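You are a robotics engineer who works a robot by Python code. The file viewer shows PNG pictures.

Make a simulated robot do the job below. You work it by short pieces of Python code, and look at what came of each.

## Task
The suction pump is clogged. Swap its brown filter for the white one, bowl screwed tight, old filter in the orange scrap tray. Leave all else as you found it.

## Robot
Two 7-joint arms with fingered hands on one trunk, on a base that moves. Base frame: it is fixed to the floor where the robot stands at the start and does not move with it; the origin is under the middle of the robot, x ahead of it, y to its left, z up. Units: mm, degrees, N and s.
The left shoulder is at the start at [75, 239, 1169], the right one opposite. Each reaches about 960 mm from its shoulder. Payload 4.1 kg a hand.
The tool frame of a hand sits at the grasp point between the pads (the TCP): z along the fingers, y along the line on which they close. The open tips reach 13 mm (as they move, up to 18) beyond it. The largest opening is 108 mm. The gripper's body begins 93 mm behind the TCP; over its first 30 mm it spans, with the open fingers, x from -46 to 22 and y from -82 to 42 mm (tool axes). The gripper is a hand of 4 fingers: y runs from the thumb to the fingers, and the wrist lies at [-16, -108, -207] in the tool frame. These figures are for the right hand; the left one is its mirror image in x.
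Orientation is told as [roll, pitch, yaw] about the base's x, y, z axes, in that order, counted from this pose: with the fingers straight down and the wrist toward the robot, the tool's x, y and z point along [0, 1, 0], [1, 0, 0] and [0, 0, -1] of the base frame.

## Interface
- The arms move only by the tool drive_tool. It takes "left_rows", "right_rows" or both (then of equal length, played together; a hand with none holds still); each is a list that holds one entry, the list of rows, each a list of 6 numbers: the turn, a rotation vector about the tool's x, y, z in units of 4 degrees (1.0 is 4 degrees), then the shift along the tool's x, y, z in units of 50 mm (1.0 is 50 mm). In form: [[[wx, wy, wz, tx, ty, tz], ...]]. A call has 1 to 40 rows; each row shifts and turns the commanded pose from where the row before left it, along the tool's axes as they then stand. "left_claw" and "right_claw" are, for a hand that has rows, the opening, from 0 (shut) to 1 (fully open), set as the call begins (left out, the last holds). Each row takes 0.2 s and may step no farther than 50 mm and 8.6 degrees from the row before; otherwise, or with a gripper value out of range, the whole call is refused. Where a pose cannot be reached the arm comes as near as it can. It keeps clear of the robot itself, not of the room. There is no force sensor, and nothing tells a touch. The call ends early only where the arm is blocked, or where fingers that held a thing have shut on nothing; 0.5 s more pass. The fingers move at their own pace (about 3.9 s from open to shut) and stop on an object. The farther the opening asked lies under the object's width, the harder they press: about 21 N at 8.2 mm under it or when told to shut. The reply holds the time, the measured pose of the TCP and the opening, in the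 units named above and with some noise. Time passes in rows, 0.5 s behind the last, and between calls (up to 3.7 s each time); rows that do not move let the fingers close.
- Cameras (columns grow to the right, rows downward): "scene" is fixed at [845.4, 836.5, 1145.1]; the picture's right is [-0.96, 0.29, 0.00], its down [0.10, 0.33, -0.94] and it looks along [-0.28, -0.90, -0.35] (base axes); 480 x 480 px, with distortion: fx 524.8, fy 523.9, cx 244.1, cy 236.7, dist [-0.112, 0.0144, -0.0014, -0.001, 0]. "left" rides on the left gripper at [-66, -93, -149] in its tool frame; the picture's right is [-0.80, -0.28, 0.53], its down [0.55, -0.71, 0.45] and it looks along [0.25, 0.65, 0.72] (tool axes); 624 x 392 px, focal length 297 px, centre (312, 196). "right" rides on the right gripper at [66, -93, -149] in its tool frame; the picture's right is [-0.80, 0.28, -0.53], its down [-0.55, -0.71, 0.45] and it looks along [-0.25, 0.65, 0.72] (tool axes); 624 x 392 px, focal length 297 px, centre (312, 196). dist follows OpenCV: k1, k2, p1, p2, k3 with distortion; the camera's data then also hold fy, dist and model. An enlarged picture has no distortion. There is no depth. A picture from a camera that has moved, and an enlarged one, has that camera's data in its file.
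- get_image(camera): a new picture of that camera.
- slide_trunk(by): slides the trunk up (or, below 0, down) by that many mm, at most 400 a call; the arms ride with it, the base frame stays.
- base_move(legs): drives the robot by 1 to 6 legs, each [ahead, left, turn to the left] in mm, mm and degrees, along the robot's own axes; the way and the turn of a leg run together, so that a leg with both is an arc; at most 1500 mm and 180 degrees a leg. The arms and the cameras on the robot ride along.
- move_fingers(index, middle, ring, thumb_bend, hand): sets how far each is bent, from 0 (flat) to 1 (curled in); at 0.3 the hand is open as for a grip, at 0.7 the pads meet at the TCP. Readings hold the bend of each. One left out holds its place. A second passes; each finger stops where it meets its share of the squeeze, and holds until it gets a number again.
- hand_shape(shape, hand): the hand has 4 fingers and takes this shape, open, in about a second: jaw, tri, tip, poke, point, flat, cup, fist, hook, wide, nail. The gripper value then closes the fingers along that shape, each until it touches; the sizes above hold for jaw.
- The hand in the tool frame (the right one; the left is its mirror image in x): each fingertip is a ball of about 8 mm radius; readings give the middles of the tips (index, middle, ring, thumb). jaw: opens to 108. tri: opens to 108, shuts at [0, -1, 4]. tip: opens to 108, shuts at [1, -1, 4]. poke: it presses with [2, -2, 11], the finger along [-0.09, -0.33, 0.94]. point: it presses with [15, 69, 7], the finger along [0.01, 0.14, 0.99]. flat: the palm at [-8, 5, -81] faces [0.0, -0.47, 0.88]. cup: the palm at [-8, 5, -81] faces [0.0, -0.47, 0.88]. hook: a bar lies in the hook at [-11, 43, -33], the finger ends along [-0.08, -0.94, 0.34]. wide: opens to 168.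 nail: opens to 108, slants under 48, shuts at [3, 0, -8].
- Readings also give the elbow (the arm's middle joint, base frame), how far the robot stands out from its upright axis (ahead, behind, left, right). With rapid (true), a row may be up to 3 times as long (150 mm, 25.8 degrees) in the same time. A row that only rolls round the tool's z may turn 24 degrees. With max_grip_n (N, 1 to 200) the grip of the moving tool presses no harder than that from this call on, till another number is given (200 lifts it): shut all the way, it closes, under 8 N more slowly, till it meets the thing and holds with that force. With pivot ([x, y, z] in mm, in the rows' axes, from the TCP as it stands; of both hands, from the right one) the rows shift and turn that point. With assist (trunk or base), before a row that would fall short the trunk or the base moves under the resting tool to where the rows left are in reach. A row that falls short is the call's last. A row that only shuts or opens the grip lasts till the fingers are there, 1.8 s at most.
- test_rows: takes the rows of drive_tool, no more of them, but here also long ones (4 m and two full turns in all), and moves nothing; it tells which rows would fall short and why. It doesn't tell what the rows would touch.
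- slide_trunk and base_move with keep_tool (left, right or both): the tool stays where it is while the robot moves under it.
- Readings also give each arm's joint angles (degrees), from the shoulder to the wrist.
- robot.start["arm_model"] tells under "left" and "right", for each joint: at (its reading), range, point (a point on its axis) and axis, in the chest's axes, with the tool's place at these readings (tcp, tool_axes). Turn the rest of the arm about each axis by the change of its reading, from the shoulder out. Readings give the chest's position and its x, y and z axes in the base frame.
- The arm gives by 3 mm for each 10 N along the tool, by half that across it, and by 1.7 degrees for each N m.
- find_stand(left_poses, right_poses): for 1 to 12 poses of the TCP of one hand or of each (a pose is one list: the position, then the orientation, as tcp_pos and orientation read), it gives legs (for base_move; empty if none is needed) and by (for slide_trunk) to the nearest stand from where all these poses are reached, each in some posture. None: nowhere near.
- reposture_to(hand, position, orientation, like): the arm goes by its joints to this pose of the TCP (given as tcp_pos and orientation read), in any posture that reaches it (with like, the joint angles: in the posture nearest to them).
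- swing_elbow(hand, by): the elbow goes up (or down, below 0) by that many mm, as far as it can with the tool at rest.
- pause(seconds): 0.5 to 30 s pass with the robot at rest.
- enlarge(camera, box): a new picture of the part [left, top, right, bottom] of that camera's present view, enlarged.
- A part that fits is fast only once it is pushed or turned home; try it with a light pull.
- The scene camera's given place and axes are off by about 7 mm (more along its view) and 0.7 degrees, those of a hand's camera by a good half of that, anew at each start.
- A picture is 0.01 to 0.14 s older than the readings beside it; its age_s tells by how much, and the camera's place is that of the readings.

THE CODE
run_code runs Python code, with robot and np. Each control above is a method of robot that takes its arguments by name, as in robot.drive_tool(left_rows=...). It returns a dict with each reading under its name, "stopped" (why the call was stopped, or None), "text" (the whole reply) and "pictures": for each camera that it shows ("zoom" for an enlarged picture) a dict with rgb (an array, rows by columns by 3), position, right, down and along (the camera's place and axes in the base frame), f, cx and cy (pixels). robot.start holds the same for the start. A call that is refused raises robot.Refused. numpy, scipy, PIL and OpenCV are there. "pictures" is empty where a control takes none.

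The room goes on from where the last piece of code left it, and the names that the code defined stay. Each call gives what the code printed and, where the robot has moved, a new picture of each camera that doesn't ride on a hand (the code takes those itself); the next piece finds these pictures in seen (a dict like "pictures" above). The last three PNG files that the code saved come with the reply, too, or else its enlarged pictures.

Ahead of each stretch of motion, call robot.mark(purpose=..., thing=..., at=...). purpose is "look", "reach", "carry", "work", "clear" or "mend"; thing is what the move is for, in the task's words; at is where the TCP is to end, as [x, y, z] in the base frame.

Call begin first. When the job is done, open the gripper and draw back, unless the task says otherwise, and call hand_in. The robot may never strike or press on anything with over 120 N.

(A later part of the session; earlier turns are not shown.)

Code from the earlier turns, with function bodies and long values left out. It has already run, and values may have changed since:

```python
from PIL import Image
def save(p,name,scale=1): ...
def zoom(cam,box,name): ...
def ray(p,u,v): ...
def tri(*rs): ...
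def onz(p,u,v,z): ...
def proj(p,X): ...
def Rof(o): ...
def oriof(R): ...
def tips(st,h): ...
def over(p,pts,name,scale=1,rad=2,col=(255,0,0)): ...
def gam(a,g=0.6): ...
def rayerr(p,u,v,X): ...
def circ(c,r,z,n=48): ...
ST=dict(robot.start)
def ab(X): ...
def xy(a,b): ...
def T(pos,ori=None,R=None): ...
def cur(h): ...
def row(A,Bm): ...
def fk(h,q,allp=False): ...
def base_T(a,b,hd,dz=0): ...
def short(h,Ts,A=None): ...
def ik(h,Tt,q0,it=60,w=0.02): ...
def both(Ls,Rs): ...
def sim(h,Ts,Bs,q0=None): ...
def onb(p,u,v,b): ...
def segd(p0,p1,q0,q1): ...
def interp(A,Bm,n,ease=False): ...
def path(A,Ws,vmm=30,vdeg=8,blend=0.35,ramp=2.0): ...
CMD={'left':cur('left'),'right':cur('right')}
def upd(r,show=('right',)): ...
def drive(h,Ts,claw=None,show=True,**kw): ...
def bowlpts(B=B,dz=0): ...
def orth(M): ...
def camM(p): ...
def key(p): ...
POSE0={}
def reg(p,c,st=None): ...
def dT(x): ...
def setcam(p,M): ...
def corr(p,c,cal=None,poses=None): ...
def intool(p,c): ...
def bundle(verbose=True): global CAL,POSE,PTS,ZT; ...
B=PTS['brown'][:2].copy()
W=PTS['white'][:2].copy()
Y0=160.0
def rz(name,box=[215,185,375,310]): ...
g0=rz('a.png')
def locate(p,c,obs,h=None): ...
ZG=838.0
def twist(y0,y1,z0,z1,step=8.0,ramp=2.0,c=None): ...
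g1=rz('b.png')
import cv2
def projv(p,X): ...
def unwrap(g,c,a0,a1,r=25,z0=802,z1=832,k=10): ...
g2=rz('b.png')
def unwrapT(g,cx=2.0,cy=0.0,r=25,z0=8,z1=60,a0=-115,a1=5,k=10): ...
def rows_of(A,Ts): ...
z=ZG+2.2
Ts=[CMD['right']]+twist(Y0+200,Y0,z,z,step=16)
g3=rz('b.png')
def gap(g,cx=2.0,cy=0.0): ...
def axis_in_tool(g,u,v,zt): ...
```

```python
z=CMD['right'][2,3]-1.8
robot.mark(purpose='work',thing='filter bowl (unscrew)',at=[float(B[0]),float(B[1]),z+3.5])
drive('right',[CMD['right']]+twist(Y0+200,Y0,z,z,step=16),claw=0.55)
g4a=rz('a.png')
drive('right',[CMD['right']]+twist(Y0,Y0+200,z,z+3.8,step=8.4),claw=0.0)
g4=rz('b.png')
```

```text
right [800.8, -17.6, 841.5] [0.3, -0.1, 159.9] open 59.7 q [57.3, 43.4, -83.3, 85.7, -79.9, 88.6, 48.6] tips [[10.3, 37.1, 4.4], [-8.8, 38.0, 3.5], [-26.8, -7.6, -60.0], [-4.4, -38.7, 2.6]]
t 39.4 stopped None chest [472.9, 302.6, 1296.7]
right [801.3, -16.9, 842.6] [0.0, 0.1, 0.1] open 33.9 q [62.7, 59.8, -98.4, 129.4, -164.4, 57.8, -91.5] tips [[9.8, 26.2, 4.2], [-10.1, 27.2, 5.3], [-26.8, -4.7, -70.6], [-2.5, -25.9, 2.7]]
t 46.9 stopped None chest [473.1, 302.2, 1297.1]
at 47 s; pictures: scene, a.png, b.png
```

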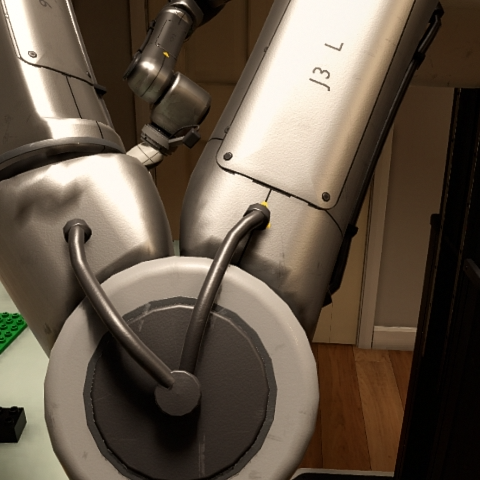

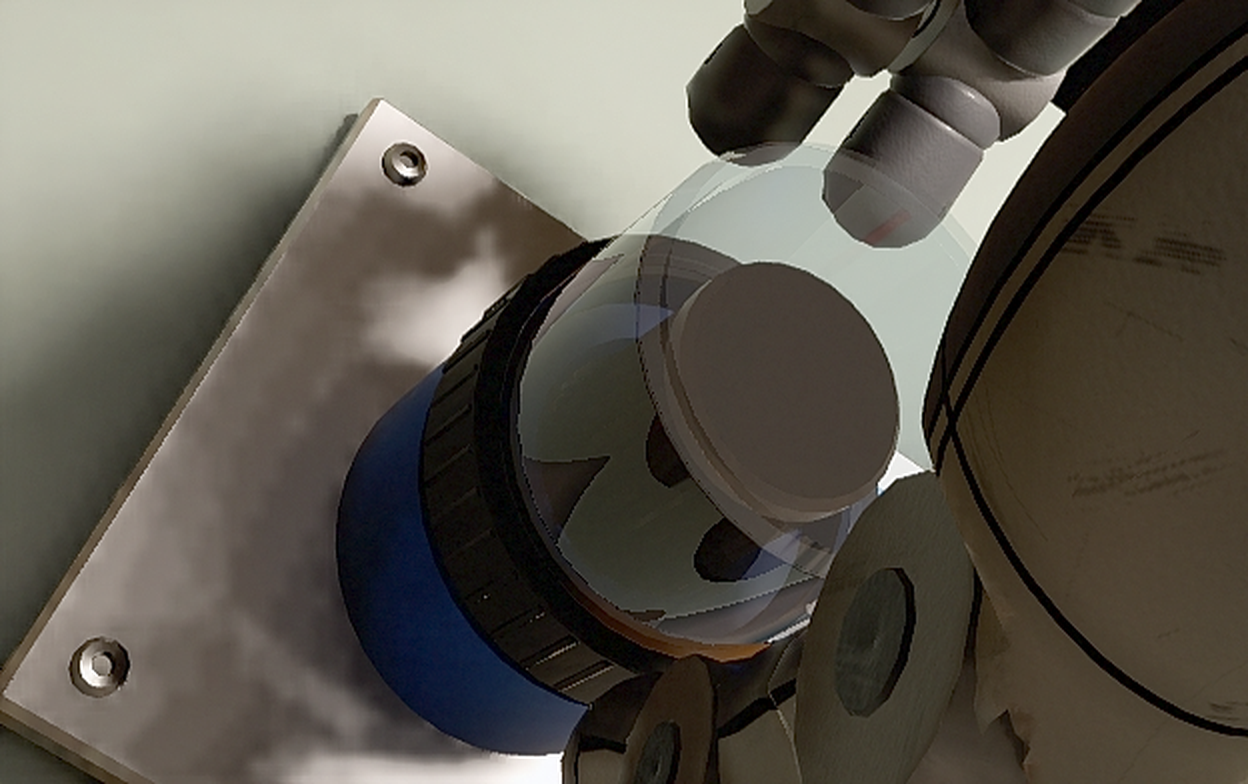

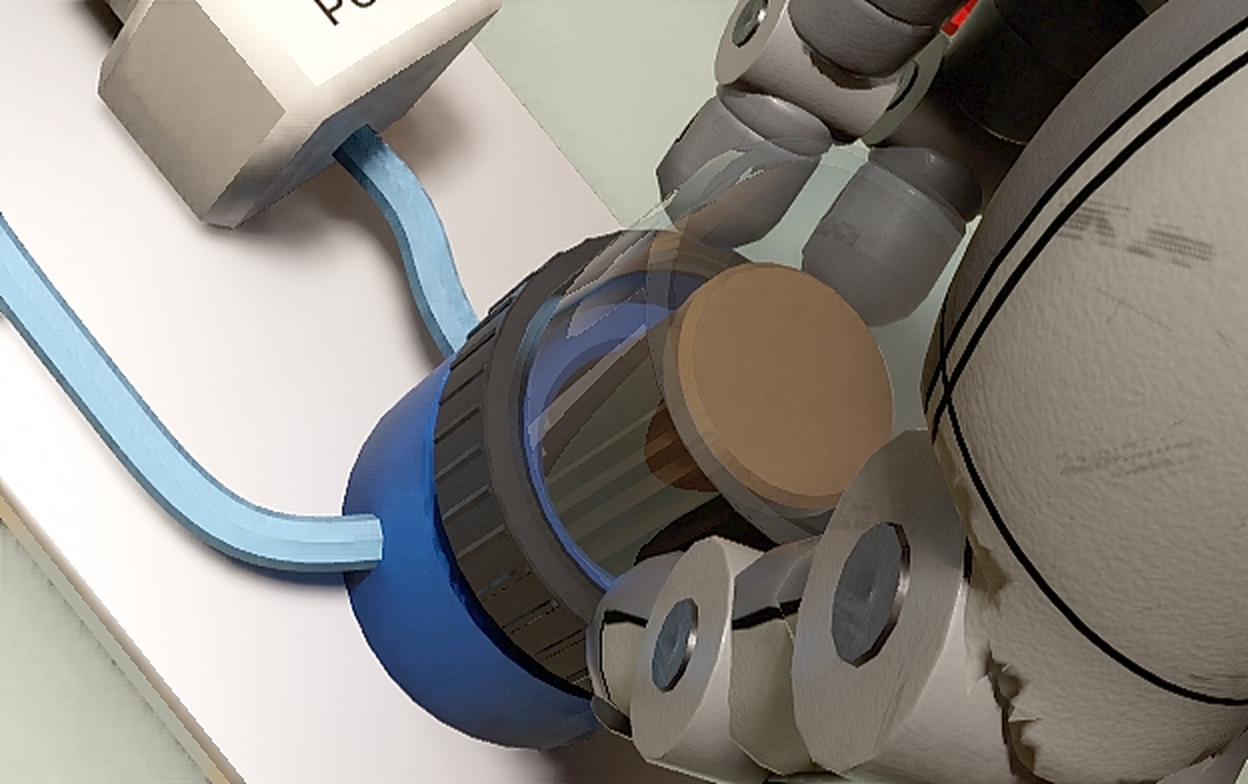

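```python
print(axis_in_tool(g4,393,189.5,-4.5),axis_in_tool(g4a,394,192,-5.5))
im=np.vstack([unwrapT(g3,-2.3,1.5),unwrapT(g4,-0.5,1.2),unwrapT(g4a,0,0)])
Image.fromarray(im).save('a.png')
```

```text
[-0.6  0.9 -4.5] [-0.5 -0.2 -5.5]
at 47 s; pictures: a.png
```

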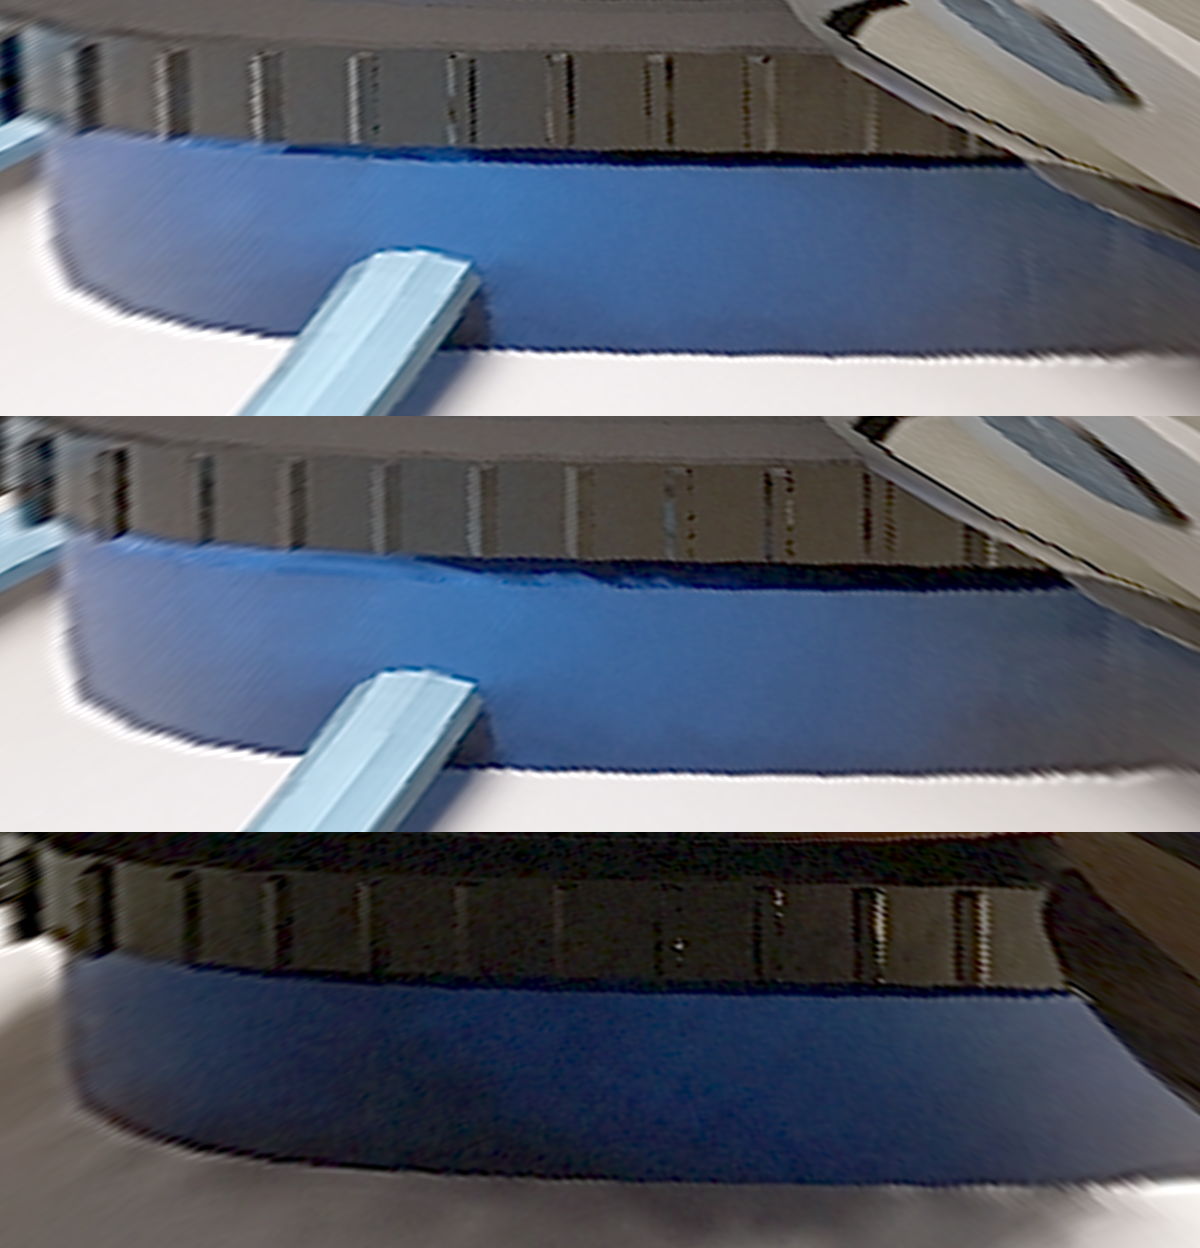

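```python
z=CMD['right'][2,3]-2.6
robot.mark(purpose='work',thing='filter bowl (unscrew)',at=[float(B[0]),float(B[1]),z+3.8])
drive('right',[CMD['right']]+twist(Y0+200,Y0,z,z,step=16),claw=0.55)
g5a=rz('a.png')
drive('right',[CMD['right']]+twist(Y0,Y0+200,z,z+3.8,step=8.4),claw=0.0)
g5=rz('b.png'); print(CMD['right'][:3,3])
Image.fromarray(np.vstack([unwrapT(g4,-0.5,0),unwrapT(g5,-0.5,0)])).save('a.png')
```

```text
right [802.2, -18.7, 843.4] [0.2, -0.3, 159.7] open 59.6 q [57.4, 43.5, -83.1, 85.8, -79.6, 88.9, 48.8] tips [[9.3, 37.1, 5.3], [-9.2, 37.5, 3.6], [-27.5, -6.6, -59.8], [-3.4, -37.8, 3.0]]
t 51.5 stopped None chest [472.6, 302.2, 1297.1]
right [802.4, -16.6, 845.0] [0.1, 0.1, 0.2] open 34.1 q [64.1, 59.5, -99.9, 129.6, -164.7, 57.7, -90.1] tips [[9.9, 24.2, 3.4], [-9.2, 26.5, 3.7], [-27.1, -3.9, -71.5], [-1.8, -27.3, 3.1]]
t 58.8 stopped None chest [473.4, 302.7, 1297.6]
[802.46834026 -16.60390684 846.6       ]
at 59 s; pictures: scene, b.png, a.png
```

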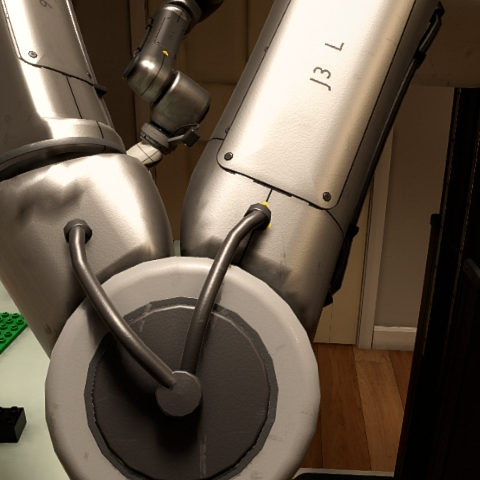

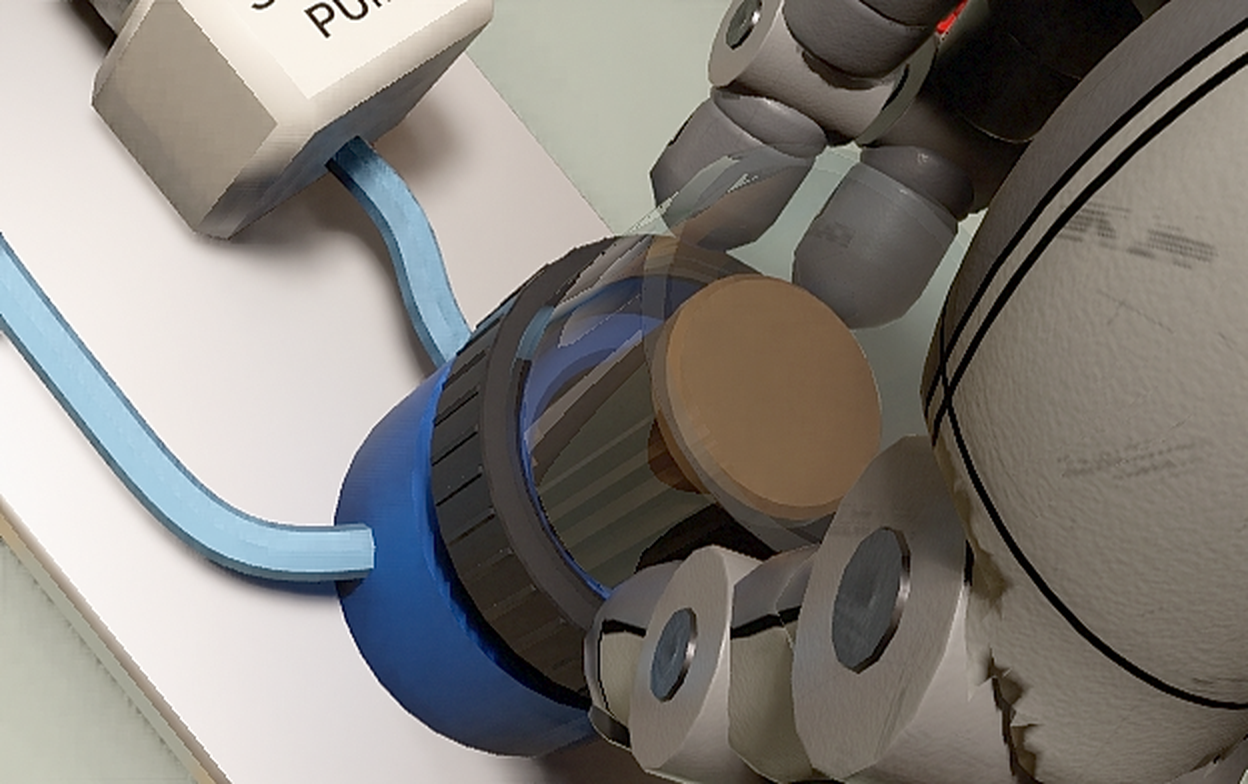

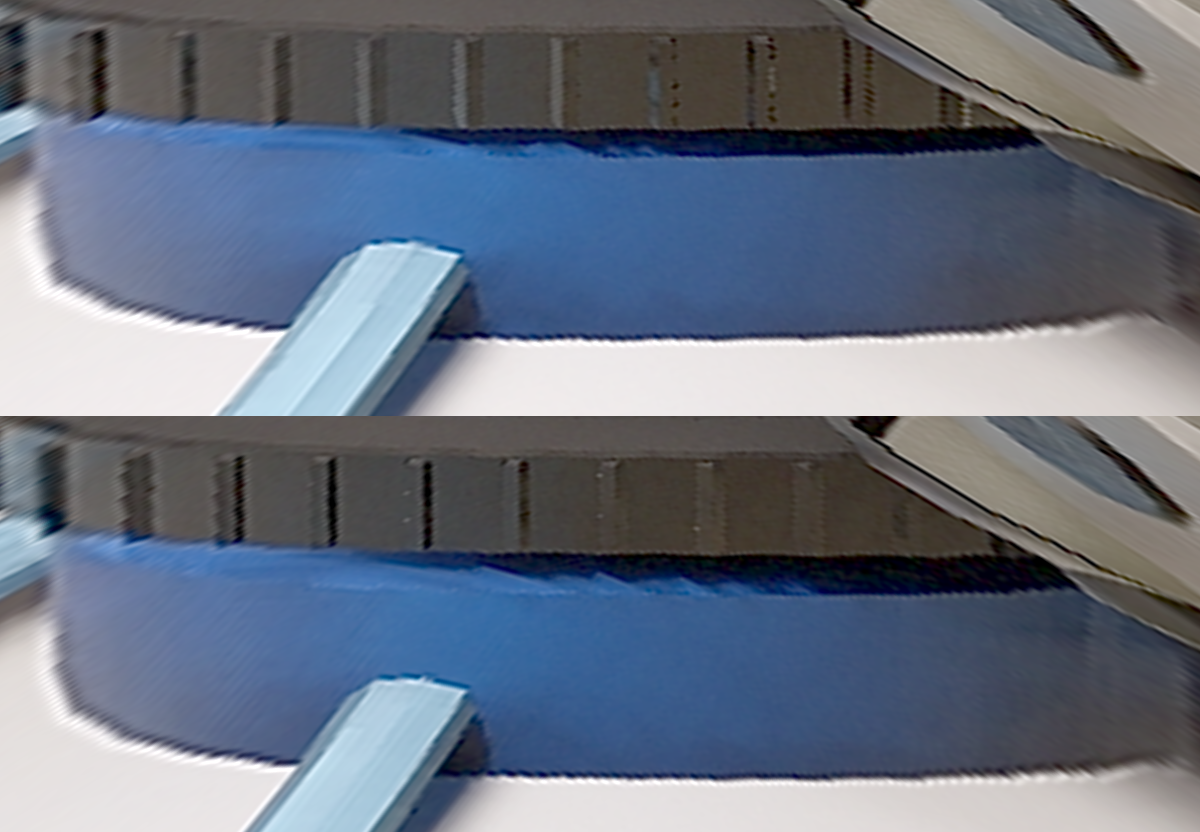

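```python
z=CMD['right'][2,3]
drive('right',[T([*B,z+1.5],[0,0,0]),T([*B,z+3],[0,0,0])])
g6=rz('b.png'); print(CMD['right'][:3,3])
Image.fromarray(np.vstack([unwrapT(g5,-0.5,0),unwrapT(g6,-0.5,0)])).save('a.png')
```

```text
right [802.5, -16.7, 845.5] [0.3, 0.2, 0.1] open 34.1 q [64.2, 59.6, -99.9, 129.6, -164.5, 57.6, -90.1] tips [[9.9, 24.2, 3.4], [-9.2, 26.5, 3.7], [-27.1, -3.9, -71.5], [-1.8, -27.3, 3.1]]
t 59.7 stopped None chest [474.7, 302.1, 1297.3]
[802.46834026 -16.60390684 849.6       ]
at 60 s; pictures: scene, b.png, a.png
```

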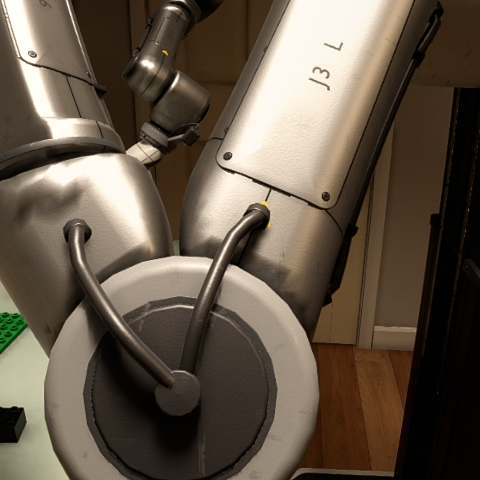

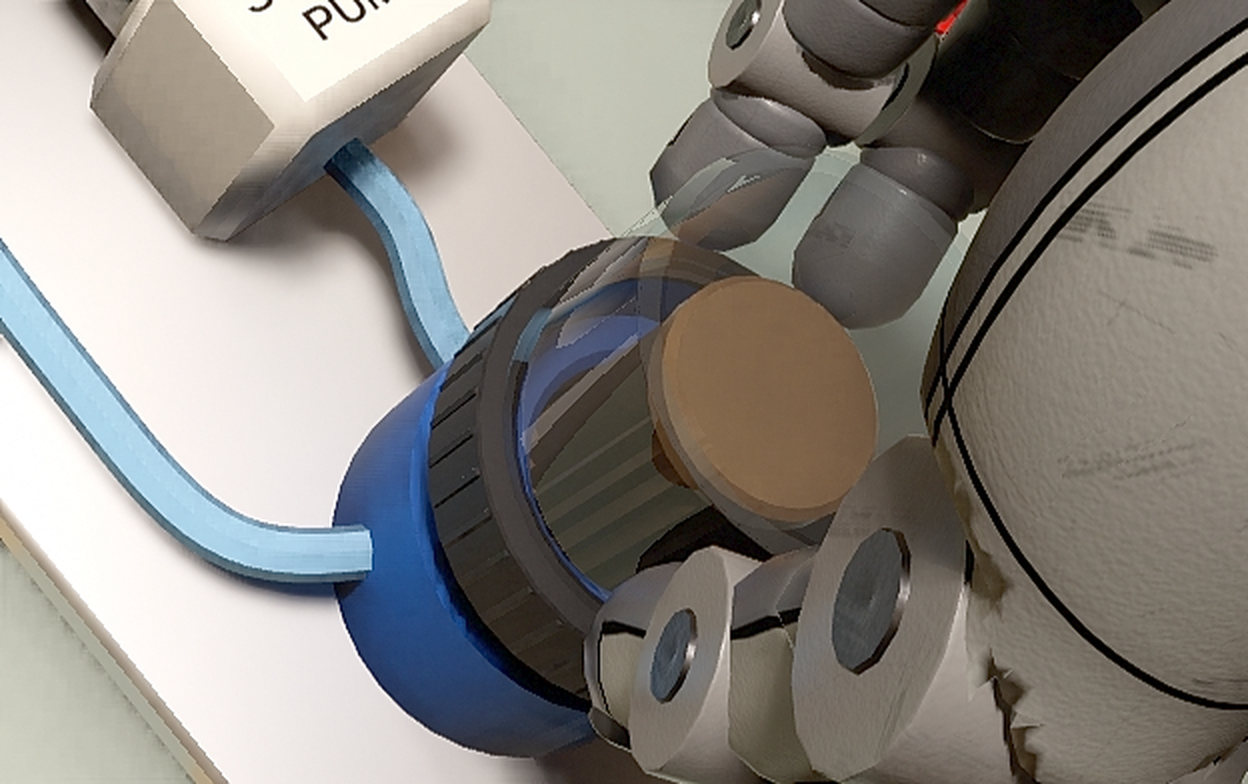

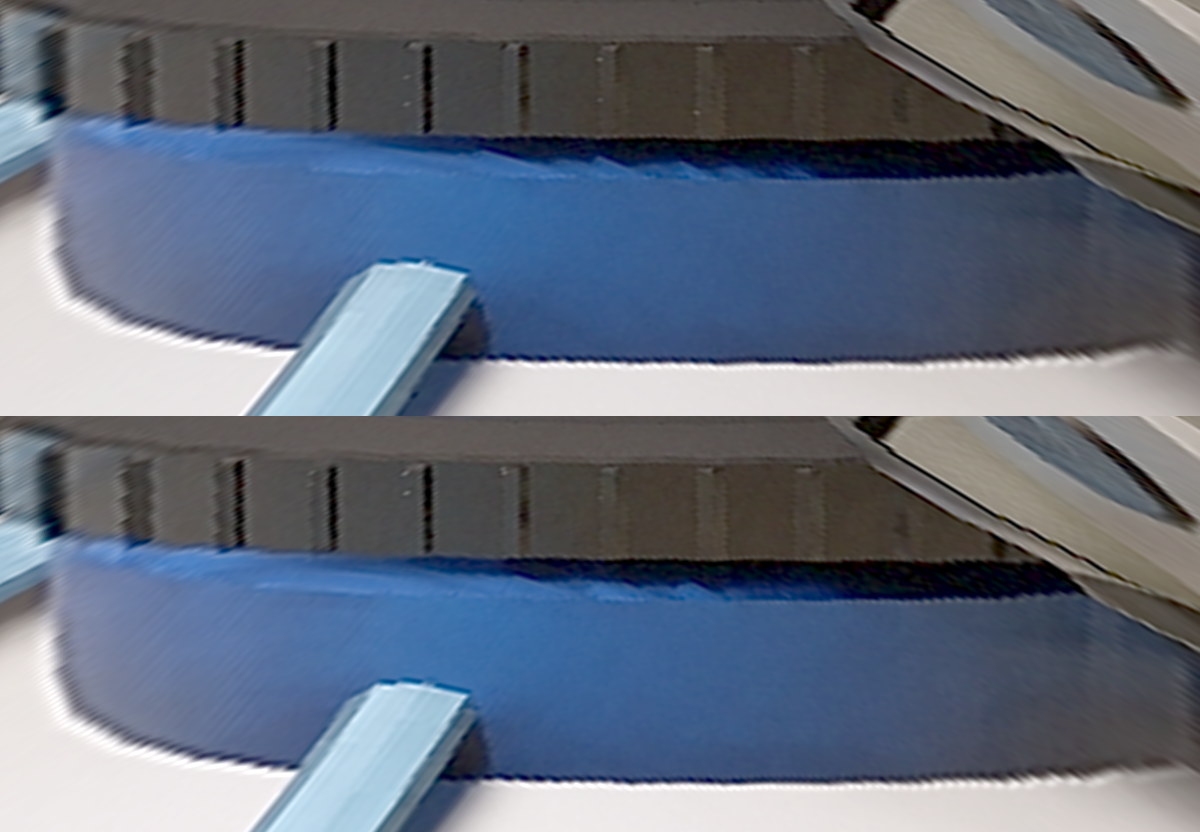

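```python
z=844.0
robot.mark(purpose='work',thing='filter bowl (unscrew)',at=[float(B[0]),float(B[1]),z+4.5])
drive('right',[CMD['right']]+twist(Y0+200,Y0,z,z,step=16),claw=0.55)
g7a=rz('a.png')
drive('right',[CMD['right']]+twist(Y0,Y0+200,z,z+4.5,step=8.4),claw=0.0)
g7=rz('b.png'); print(CMD['right'][:3,3])
Image.fromarray(np.vstack([unwrapT(g6,-0.5,0),unwrapT(g7,-0.5,0)])).save('a.png')
```

```text
right [801.4, -19.7, 842.8] [0.1, 0.0, 159.9] open 59.7 q [55.8, 43.5, -80.4, 86.2, -81.3, 90.6, 48.9] tips [[10.2, 38.2, 4.0], [-9.0, 36.5, 4.7], [-27.4, -7.7, -59.9], [-3.8, -37.8, 2.7]]
t 64.4 stopped None chest [472.5, 302.8, 1297.5]
right [801.8, -18.3, 847.8] [0.2, 0.0, -0.1] open 33.9 q [65.2, 59.8, -100.6, 129.9, -164.4, 57.7, -89.4] tips [[9.8, 23.6, 3.4], [-10.1, 24.7, 4.0], [-26.5, -3.9, -70.8], [-0.8, -27.9, 2.8]]
t 71.4 stopped None chest [472.6, 303.0, 1296.7]
[802.46834026 -16.60390684 848.5       ]
at 71 s; pictures: scene, b.png, a.png
```

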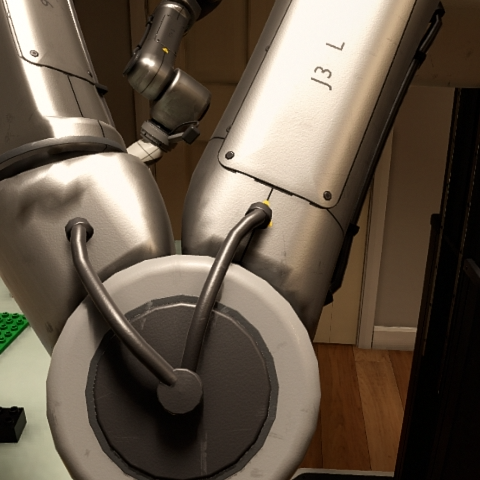

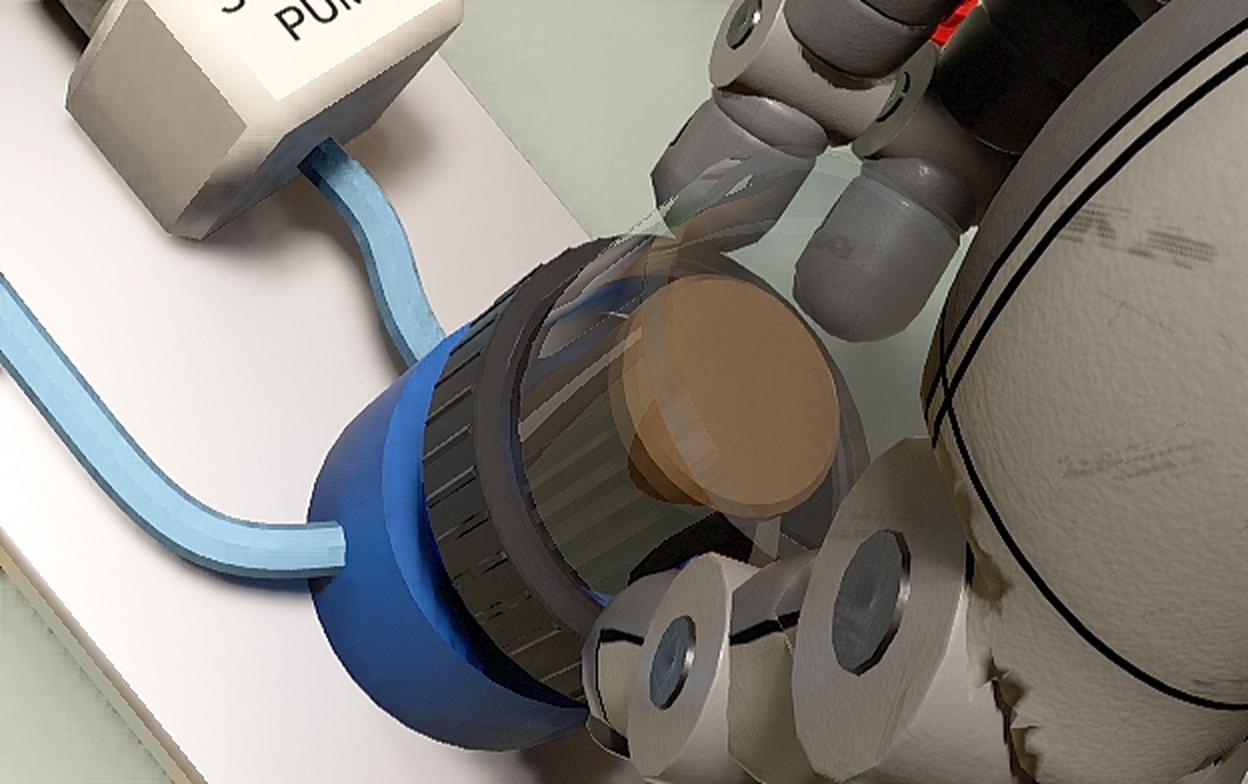

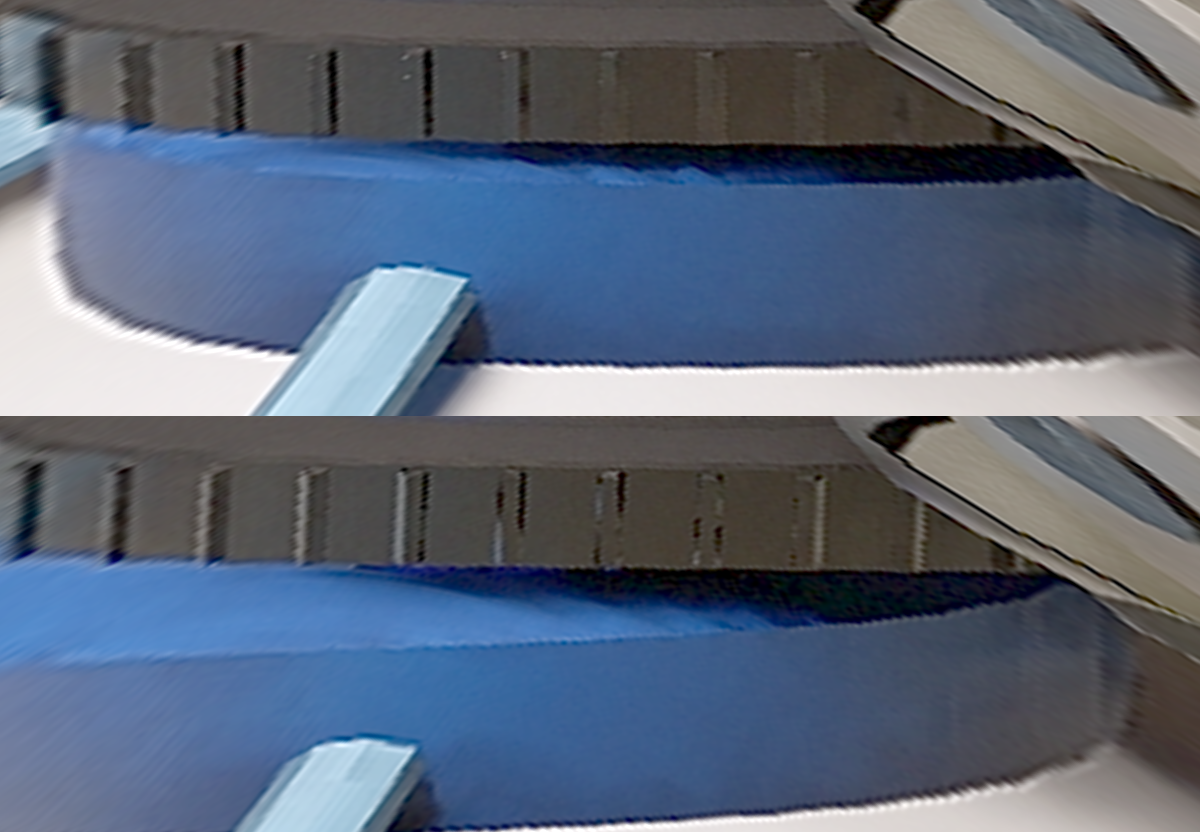

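```python
def pad(A,Bm,front=False):
    n=max(len(A),len(Bm)); return A+[A[-1]]*(n-len(A)),Bm+[Bm[-1]]*(n-len(Bm))
def test2(Ls,Rs):
    r=robot.test_rows(left_rows=[rows_of(CMD['left'],Ls)],right_rows=[rows_of(CMD['right'],Rs)])
    return [l[:220] for l in r['text'].split('\n') if 'fingertips' not in l]
def drive2(Ls,Rs,**kw):
    r=robot.drive_tool(left_rows=[rows_of(CMD['left'],Ls)],right_rows=[rows_of(CMD['right'],Rs)],**kw)
    CMD['left']=Ls[-1].copy(); CMD['right']=Rs[-1].copy(); upd(r,('left','right'))
    if r['stopped'] or 'short' in r['text']: print(r['text'])
    return r
CMD['left']=cur('left'); print(ST['left_tcp_pos'],ST['left_orientation'],ST['robot x, y, heading'])
YL=-58
PARK=T([*xy(70,-20),895],[0,0,0])
Rs=path(CMD['right'],[T([*B,893],[0,0,0]),PARK],vmm=[11,28],blend=0.2)
Ls=path(CMD['left'],[T([*xy(190,400),945],[0,0,-42]),T([*B,892],[0,0,YL])],vmm=32)
print(len(Ls),len(Rs)); Ls,Rs=pad(Ls,Rs)
more=[T([*B,842],[0,0,YL]),T([*B,890],[0,0,YL]),T([*xy(220,760),905],[0,-12,-22]),T([*xy(512,765),870],[0,-20,-22]),T([*xy(512,765),815],[0,-20,-22]),T([*xy(512,765),870],[0,-20,-22]),T([*xy(220,760),890],[0,-12,-22]),T([*W,860],[0,0,YL]),T([*W,811],[0,0,YL]),T([*W,880],[0,0,YL]),T([*B,880],[0,0,YL])]
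print(test2(*pad(Ls+more,Rs)))
Bs=base_T(-298,293,-22.1,128); q=sim('left',Ls[::3]+more,Bs)
```

```text
[1049.3, 440.3, 1069.9] [0.0, 0.1, -22.2] [467.5, 301.3, -22.1]
20 12
['every row is in reach']
[190. 628.] 1064.0 [ -0.   0. -23.] q [  13.   39.   -0.  144.   35. -110.   35.] e 0.1 elb [-111.  763.] 1015.0 wr [ 82. 647.] 1271.0
[190. 553.] 1025.0 [ -0.   0. -29.] q [  13.   32.  -14.  144.   25. -107.   34.] e 0.0 elb [-107.  722.] 987.0 wr [ 85. 583.] 1232.0
[190. 472.] 983.0 [ -0.   0. -36.] q [  14.   29.  -29.  141.   17. -101.   36.] e 0.0 elb [-100.  697.] 975.0 wr [ 89. 515.] 1190.0
[184. 390.] 949.0 [  0.   0. -43.] q [ 16.  24. -41. 135.  10. -97.  36.] e 0.0 elb [-88. 659.] 963.0 wr [ 89. 443.] 1156.0
[170. 304.] 927.0 [  0.   0. -48.] q [ 19.  17. -52. 129.   4. -95.  39.] e 0.0 elb [-72. 609.] 954.0 wr [ 79. 365.] 1134.0
[151. 216.] 910.0 [  0.   0. -53.] q [ 23.  10. -60. 121.   1. -93.  41.] e 0.0 elb [-56. 555.] 953.0 wr [ 66. 286.] 1117.0
[134. 135.] 894.0 [  0.   0. -57.] q [ 27.   3. -67. 111.   1. -89.  44.] e 0.0 elb [-39. 504.] 961.0 wr [ 55. 211.] 1101.0
[131. 123.] 842.0 [  0.   0. -58.] q [ 26.   3. -71. 104.  -1. -81.  47.] e 0.0 elb [-46. 510.] 958.0 wr [ 53. 200.] 1049.0
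[131. 123.] 890.0 [  0.   0. -58.] q [ 30.   3. -70. 110.   2. -88.  48.] e 0.0 elb [-22. 504.] 970.0 wr [ 53. 200.] 1097.0
[220. 760.] 905.0 [  0. -12. -22.] q [-12.  53.  -6. 120.  25. -49.  32.] e 0.0 elb [-264.  832.] 1065.0 wr [ 71. 776.] 1085.0
[512. 765.] 870.0 [  0. -20. -22.] q [ 32.  38. -21.  62.  34. -30.  13.] e 0.0 elb [  3. 733.] 1060.0 wr [340. 782.] 1028.0
[512. 765.] 815.0 [  0. -20. -22.] q [ 34.  35. -24.  51.  38. -21.   8.] e 0.0 elb [ 15. 712.] 1055.0 wr [340. 782.] 973.0
[512. 765.] 870.0 [  0. -20. -22.] q [ 32.  38. -21.  62.  34. -30.  13.] e 0.0 elb [  3. 734.] 1061.0 wr [340. 782.] 1028.0
[220. 760.] 890.0 [  0. -12. -22.] q [-12.  47.  -4. 118.  26. -50.  26.] e 0.0 elb [-266.  808.] 1037.0 wr [ 71. 776.] 1070.0
[ 86. 381.] 860.0 [  0.   0. -58.] q [ -2.  26. -47. 136.   5. -80.  19.] e 0.0 elb [-219.  675.] 943.0 wr [  8. 458.] 1067.0
[ 86. 381.] 811.0 [  0.   0. -58.] q [ -5.  26. -48. 129.   3. -71.  18.] e 0.0 elb [-238.  677.] 944.0 wr [  8. 458.] 1018.0
[ 86. 381.] 880.0 [  0.   0. -58.] q [ -1.  26. -47. 139.   6. -84.  20.] e 0.0 elb [-208.  675.] 944.0 wr [  8. 458.] 1087.0
[131. 123.] 880.0 [  0.   0. -58.] q [ 19.  -4. -62. 107.  -5. -87.  34.] e 0.0 elb [-90. 470.] 943.0 wr [ 53. 200.] 1087.0
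at 71 s; pictures: scene
```

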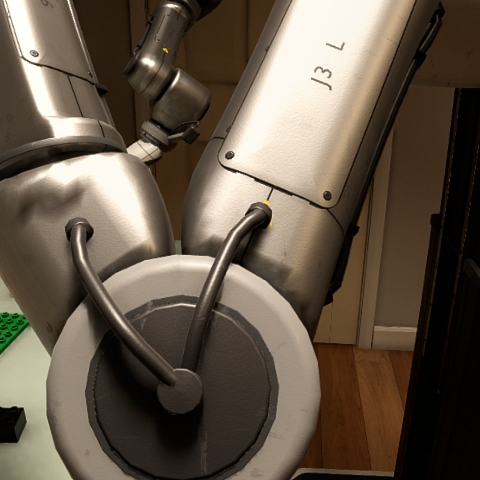

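```python
robot.mark(purpose='reach',thing='brown filter (left hand), bowl lifted aside (right hand)',at=[float(B[0]),float(B[1]),841.0])
upd(robot.hand_shape(shape='tri',hand='left'),('left',))
drive2(Ls,Rs,left_claw=0.45)
def shot(cam,name,box=None,scale=2,g=0.8,pts=None):
    c=cam[0]
    p=(robot.enlarge(camera=cam,box=[int(v) for v in box])['pictures']['zoom'] if box is not None else robot.get_image(camera=cam)['pictures'][cam])
    if key(p) not in POSE0: reg(p,c)
    q=dict(p); q['rgb']=gam(p['rgb'],g)
    over(corr(q,c),pts or [],name,scale,1); return p
LB=[249,185,409,340]
l2=shot('left','a.png',[249,200,449,330],pts=circ(B,13,847.4)+tips(ST,'left'))
r2=shot('right','b.png')
```

```text
left [1049.5, 440.7, 1069.7] [-0.1, 0.1, -22.1] open 105.3 q [13.9, 35.8, 2.3, 144.2, 34.6, -113.4, 32.3] tips [[-9.4, 61.1, 3.8], [9.9, 62.2, 4.5], [27.5, -8.3, -56.4], [6.9, -61.3, 1.4]]
t 72.3 stopped None chest [472.9, 303.4, 1296.7]
left [802.9, -18.2, 894.1] [-0.1, 0.3, -58.0] open 48.0 q [30.6, 2.5, -69.4, 109.5, 2.6, -88.8, 48.1] tips [[-8.5, 32.3, 4.8], [9.7, 31.9, 3.6], [26.9, -7.5, -60.1], [3.2, -32.9, 3.4]]
right [693.3, -128.7, 896.1] [0.3, 0.0, -0.2] open 33.7 q [43.3, 91.5, -81.0, 137.3, -158.9, 37.7, -109.9] tips [[10.0, 24.2, 4.7], [-8.9, 23.6, 4.3], [-26.5, -3.9, -70.8], [-0.8, -27.9, 2.8]]
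t 77.6 stopped None chest [470.9, 301.1, 1296.6]
at 78 s; pictures: scene, a.png, b.png
```

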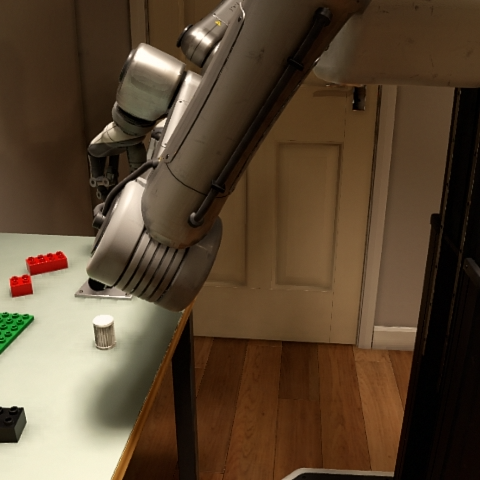

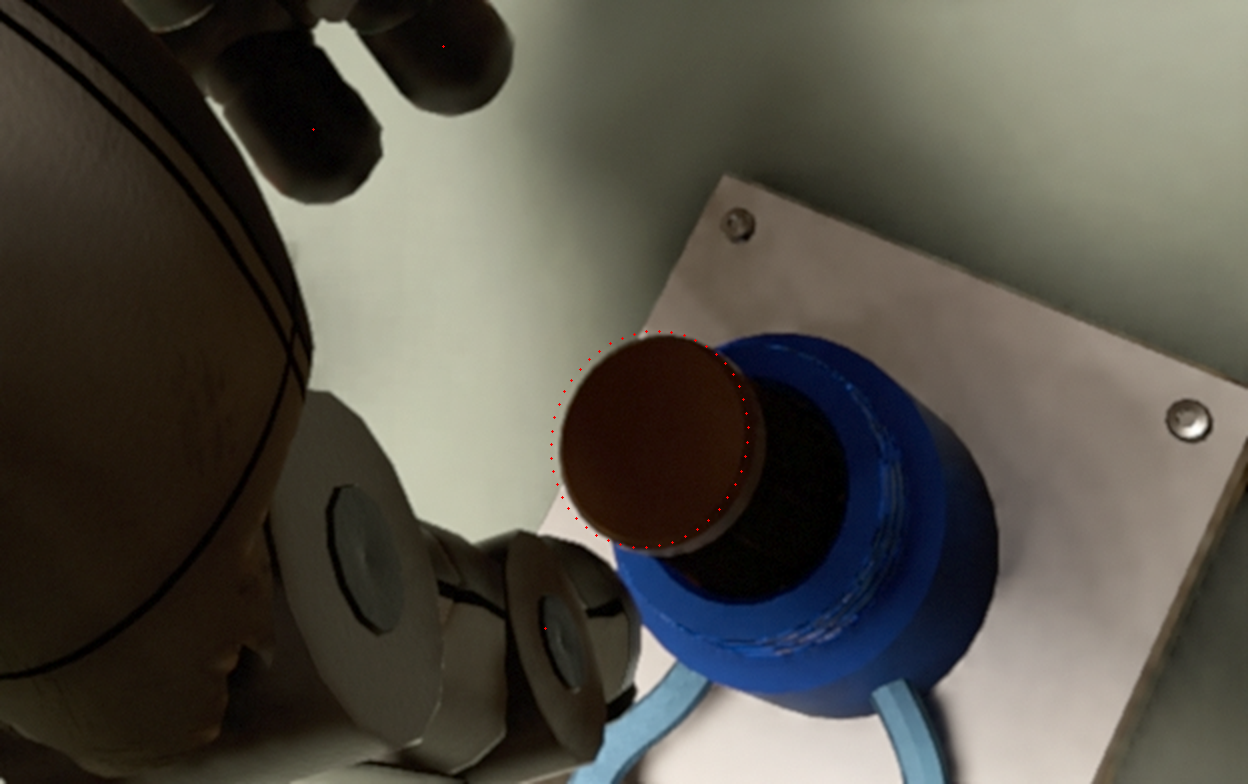

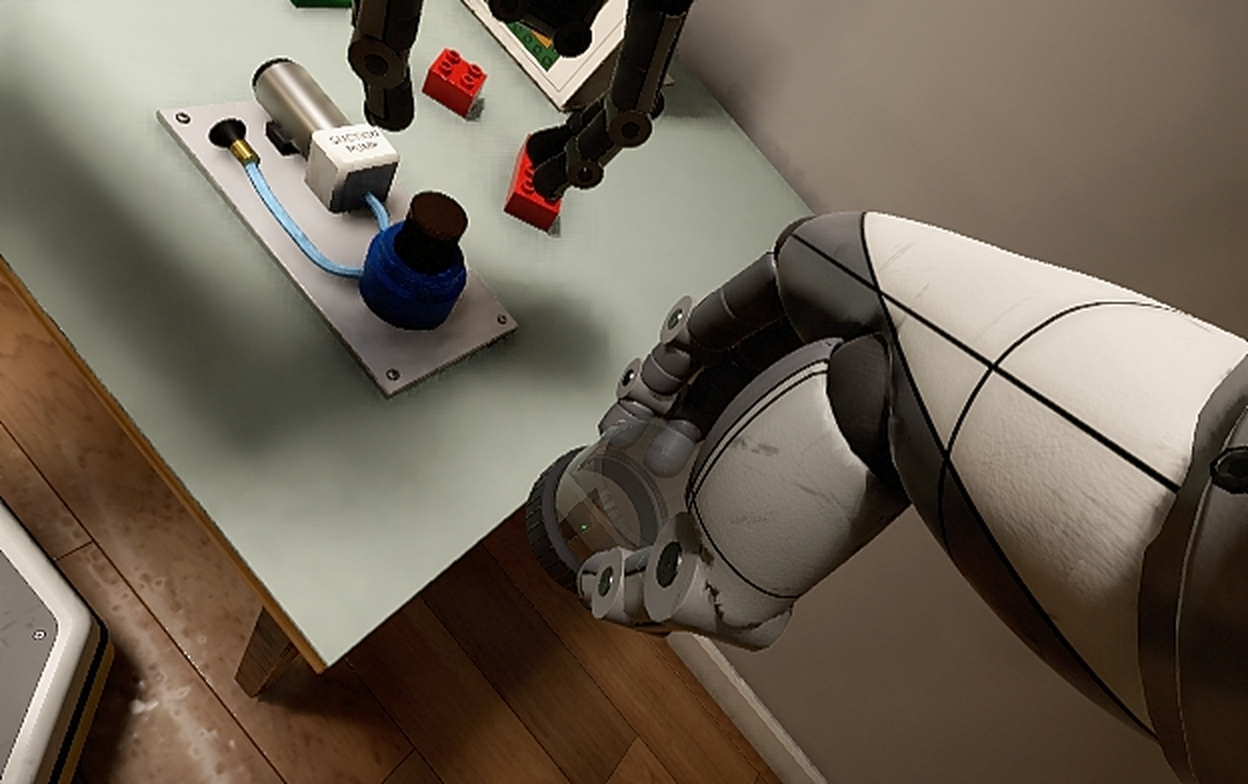

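```python
robot.mark(purpose='reach',thing='brown filter',at=[float(B[0]),float(B[1]),841.0])
drive('left',path(CMD['left'],[T([*B,840.5],[0,0,YL])],vmm=14),claw=0.40)
drive('left',[CMD['left']],claw=0.0)
LB=[249,190,409,310]
l3=shot('left','a.png',LB,g=0.6,pts=circ(B,13,847.4)+tips(ST,'left'))
RB=[150,75,280,175]
r3=shot('right','b.png',RB,g=0.6,pts=circ(B,13,847.4)+tips(ST,'left'))
```

```text
left [803.5, -16.7, 842.0] [0.0, 0.3, -58.0] open 42.9 q [28.2, 4.0, -72.2, 104.0, 0.2, -81.1, 49.6] tips [[-9.2, 29.2, 5.2], [8.7, 29.5, 4.0], [26.5, -7.8, -59.2], [1.5, -29.6, 3.0]]
t 79.3 stopped None chest [470.9, 301.1, 1296.8]
left [803.5, -16.7, 842.1] [-0.1, 0.3, -58.0] open 14.7 q [28.2, 4.0, -72.2, 104.0, 0.1, -81.0, 49.6] tips [[-9.5, 13.1, 4.8], [8.6, 12.7, 3.8], [27.3, -7.3, -65.4], [0.1, -18.2, 2.9]]
t 81.2 stopped None chest [470.9, 301.0, 1296.8]
at 81 s; pictures: scene, a.png, b.png
```

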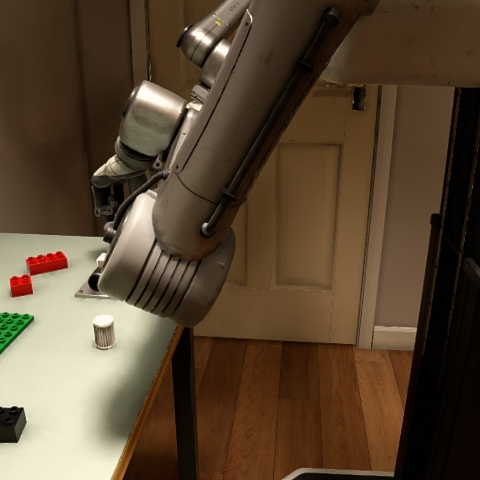

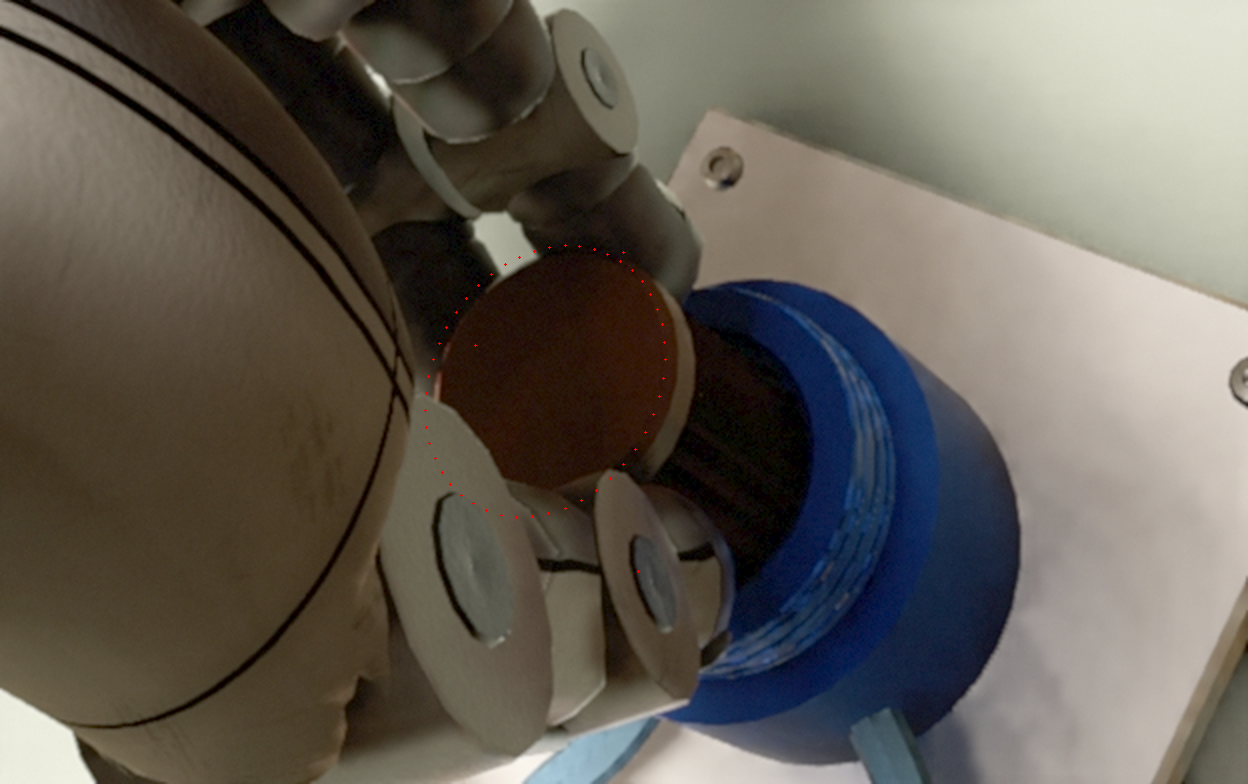

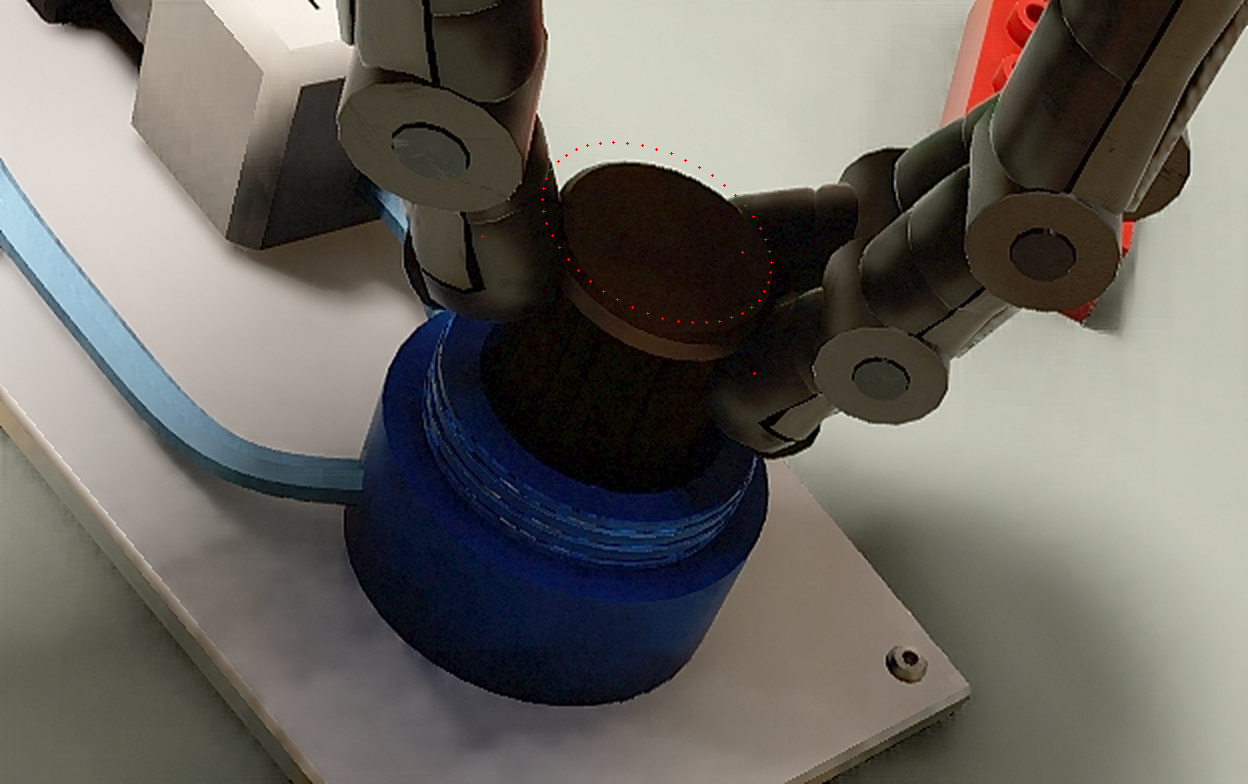

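```python
robot.mark(purpose='work',thing='brown filter (pull out)',at=[float(B[0]),float(B[1]),885.0])
drive('left',path(CMD['left'],[T([*B,858],[0,0,YL]),T([*B,885],[0,0,YL])],vmm=[5,12]))
l4=shot('left','a.png',[249,190,449,330],g=0.6)
r4=shot('right','b.png',[150,40,290,175],g=0.5)
```

```text
left [802.8, -18.3, 885.2] [-0.1, 0.3, -58.0] open 13.7 q [30.0, 2.8, -69.9, 108.9, 2.0, -87.7, 48.3] tips [[-9.5, 13.1, 4.8], [9.5, 13.4, 3.8], [28.3, -4.4, -71.0], [1.2, -17.3, 2.9]]
t 83.3 stopped None chest [470.9, 301.0, 1296.8]
at 83 s; pictures: scene, a.png, b.png
```

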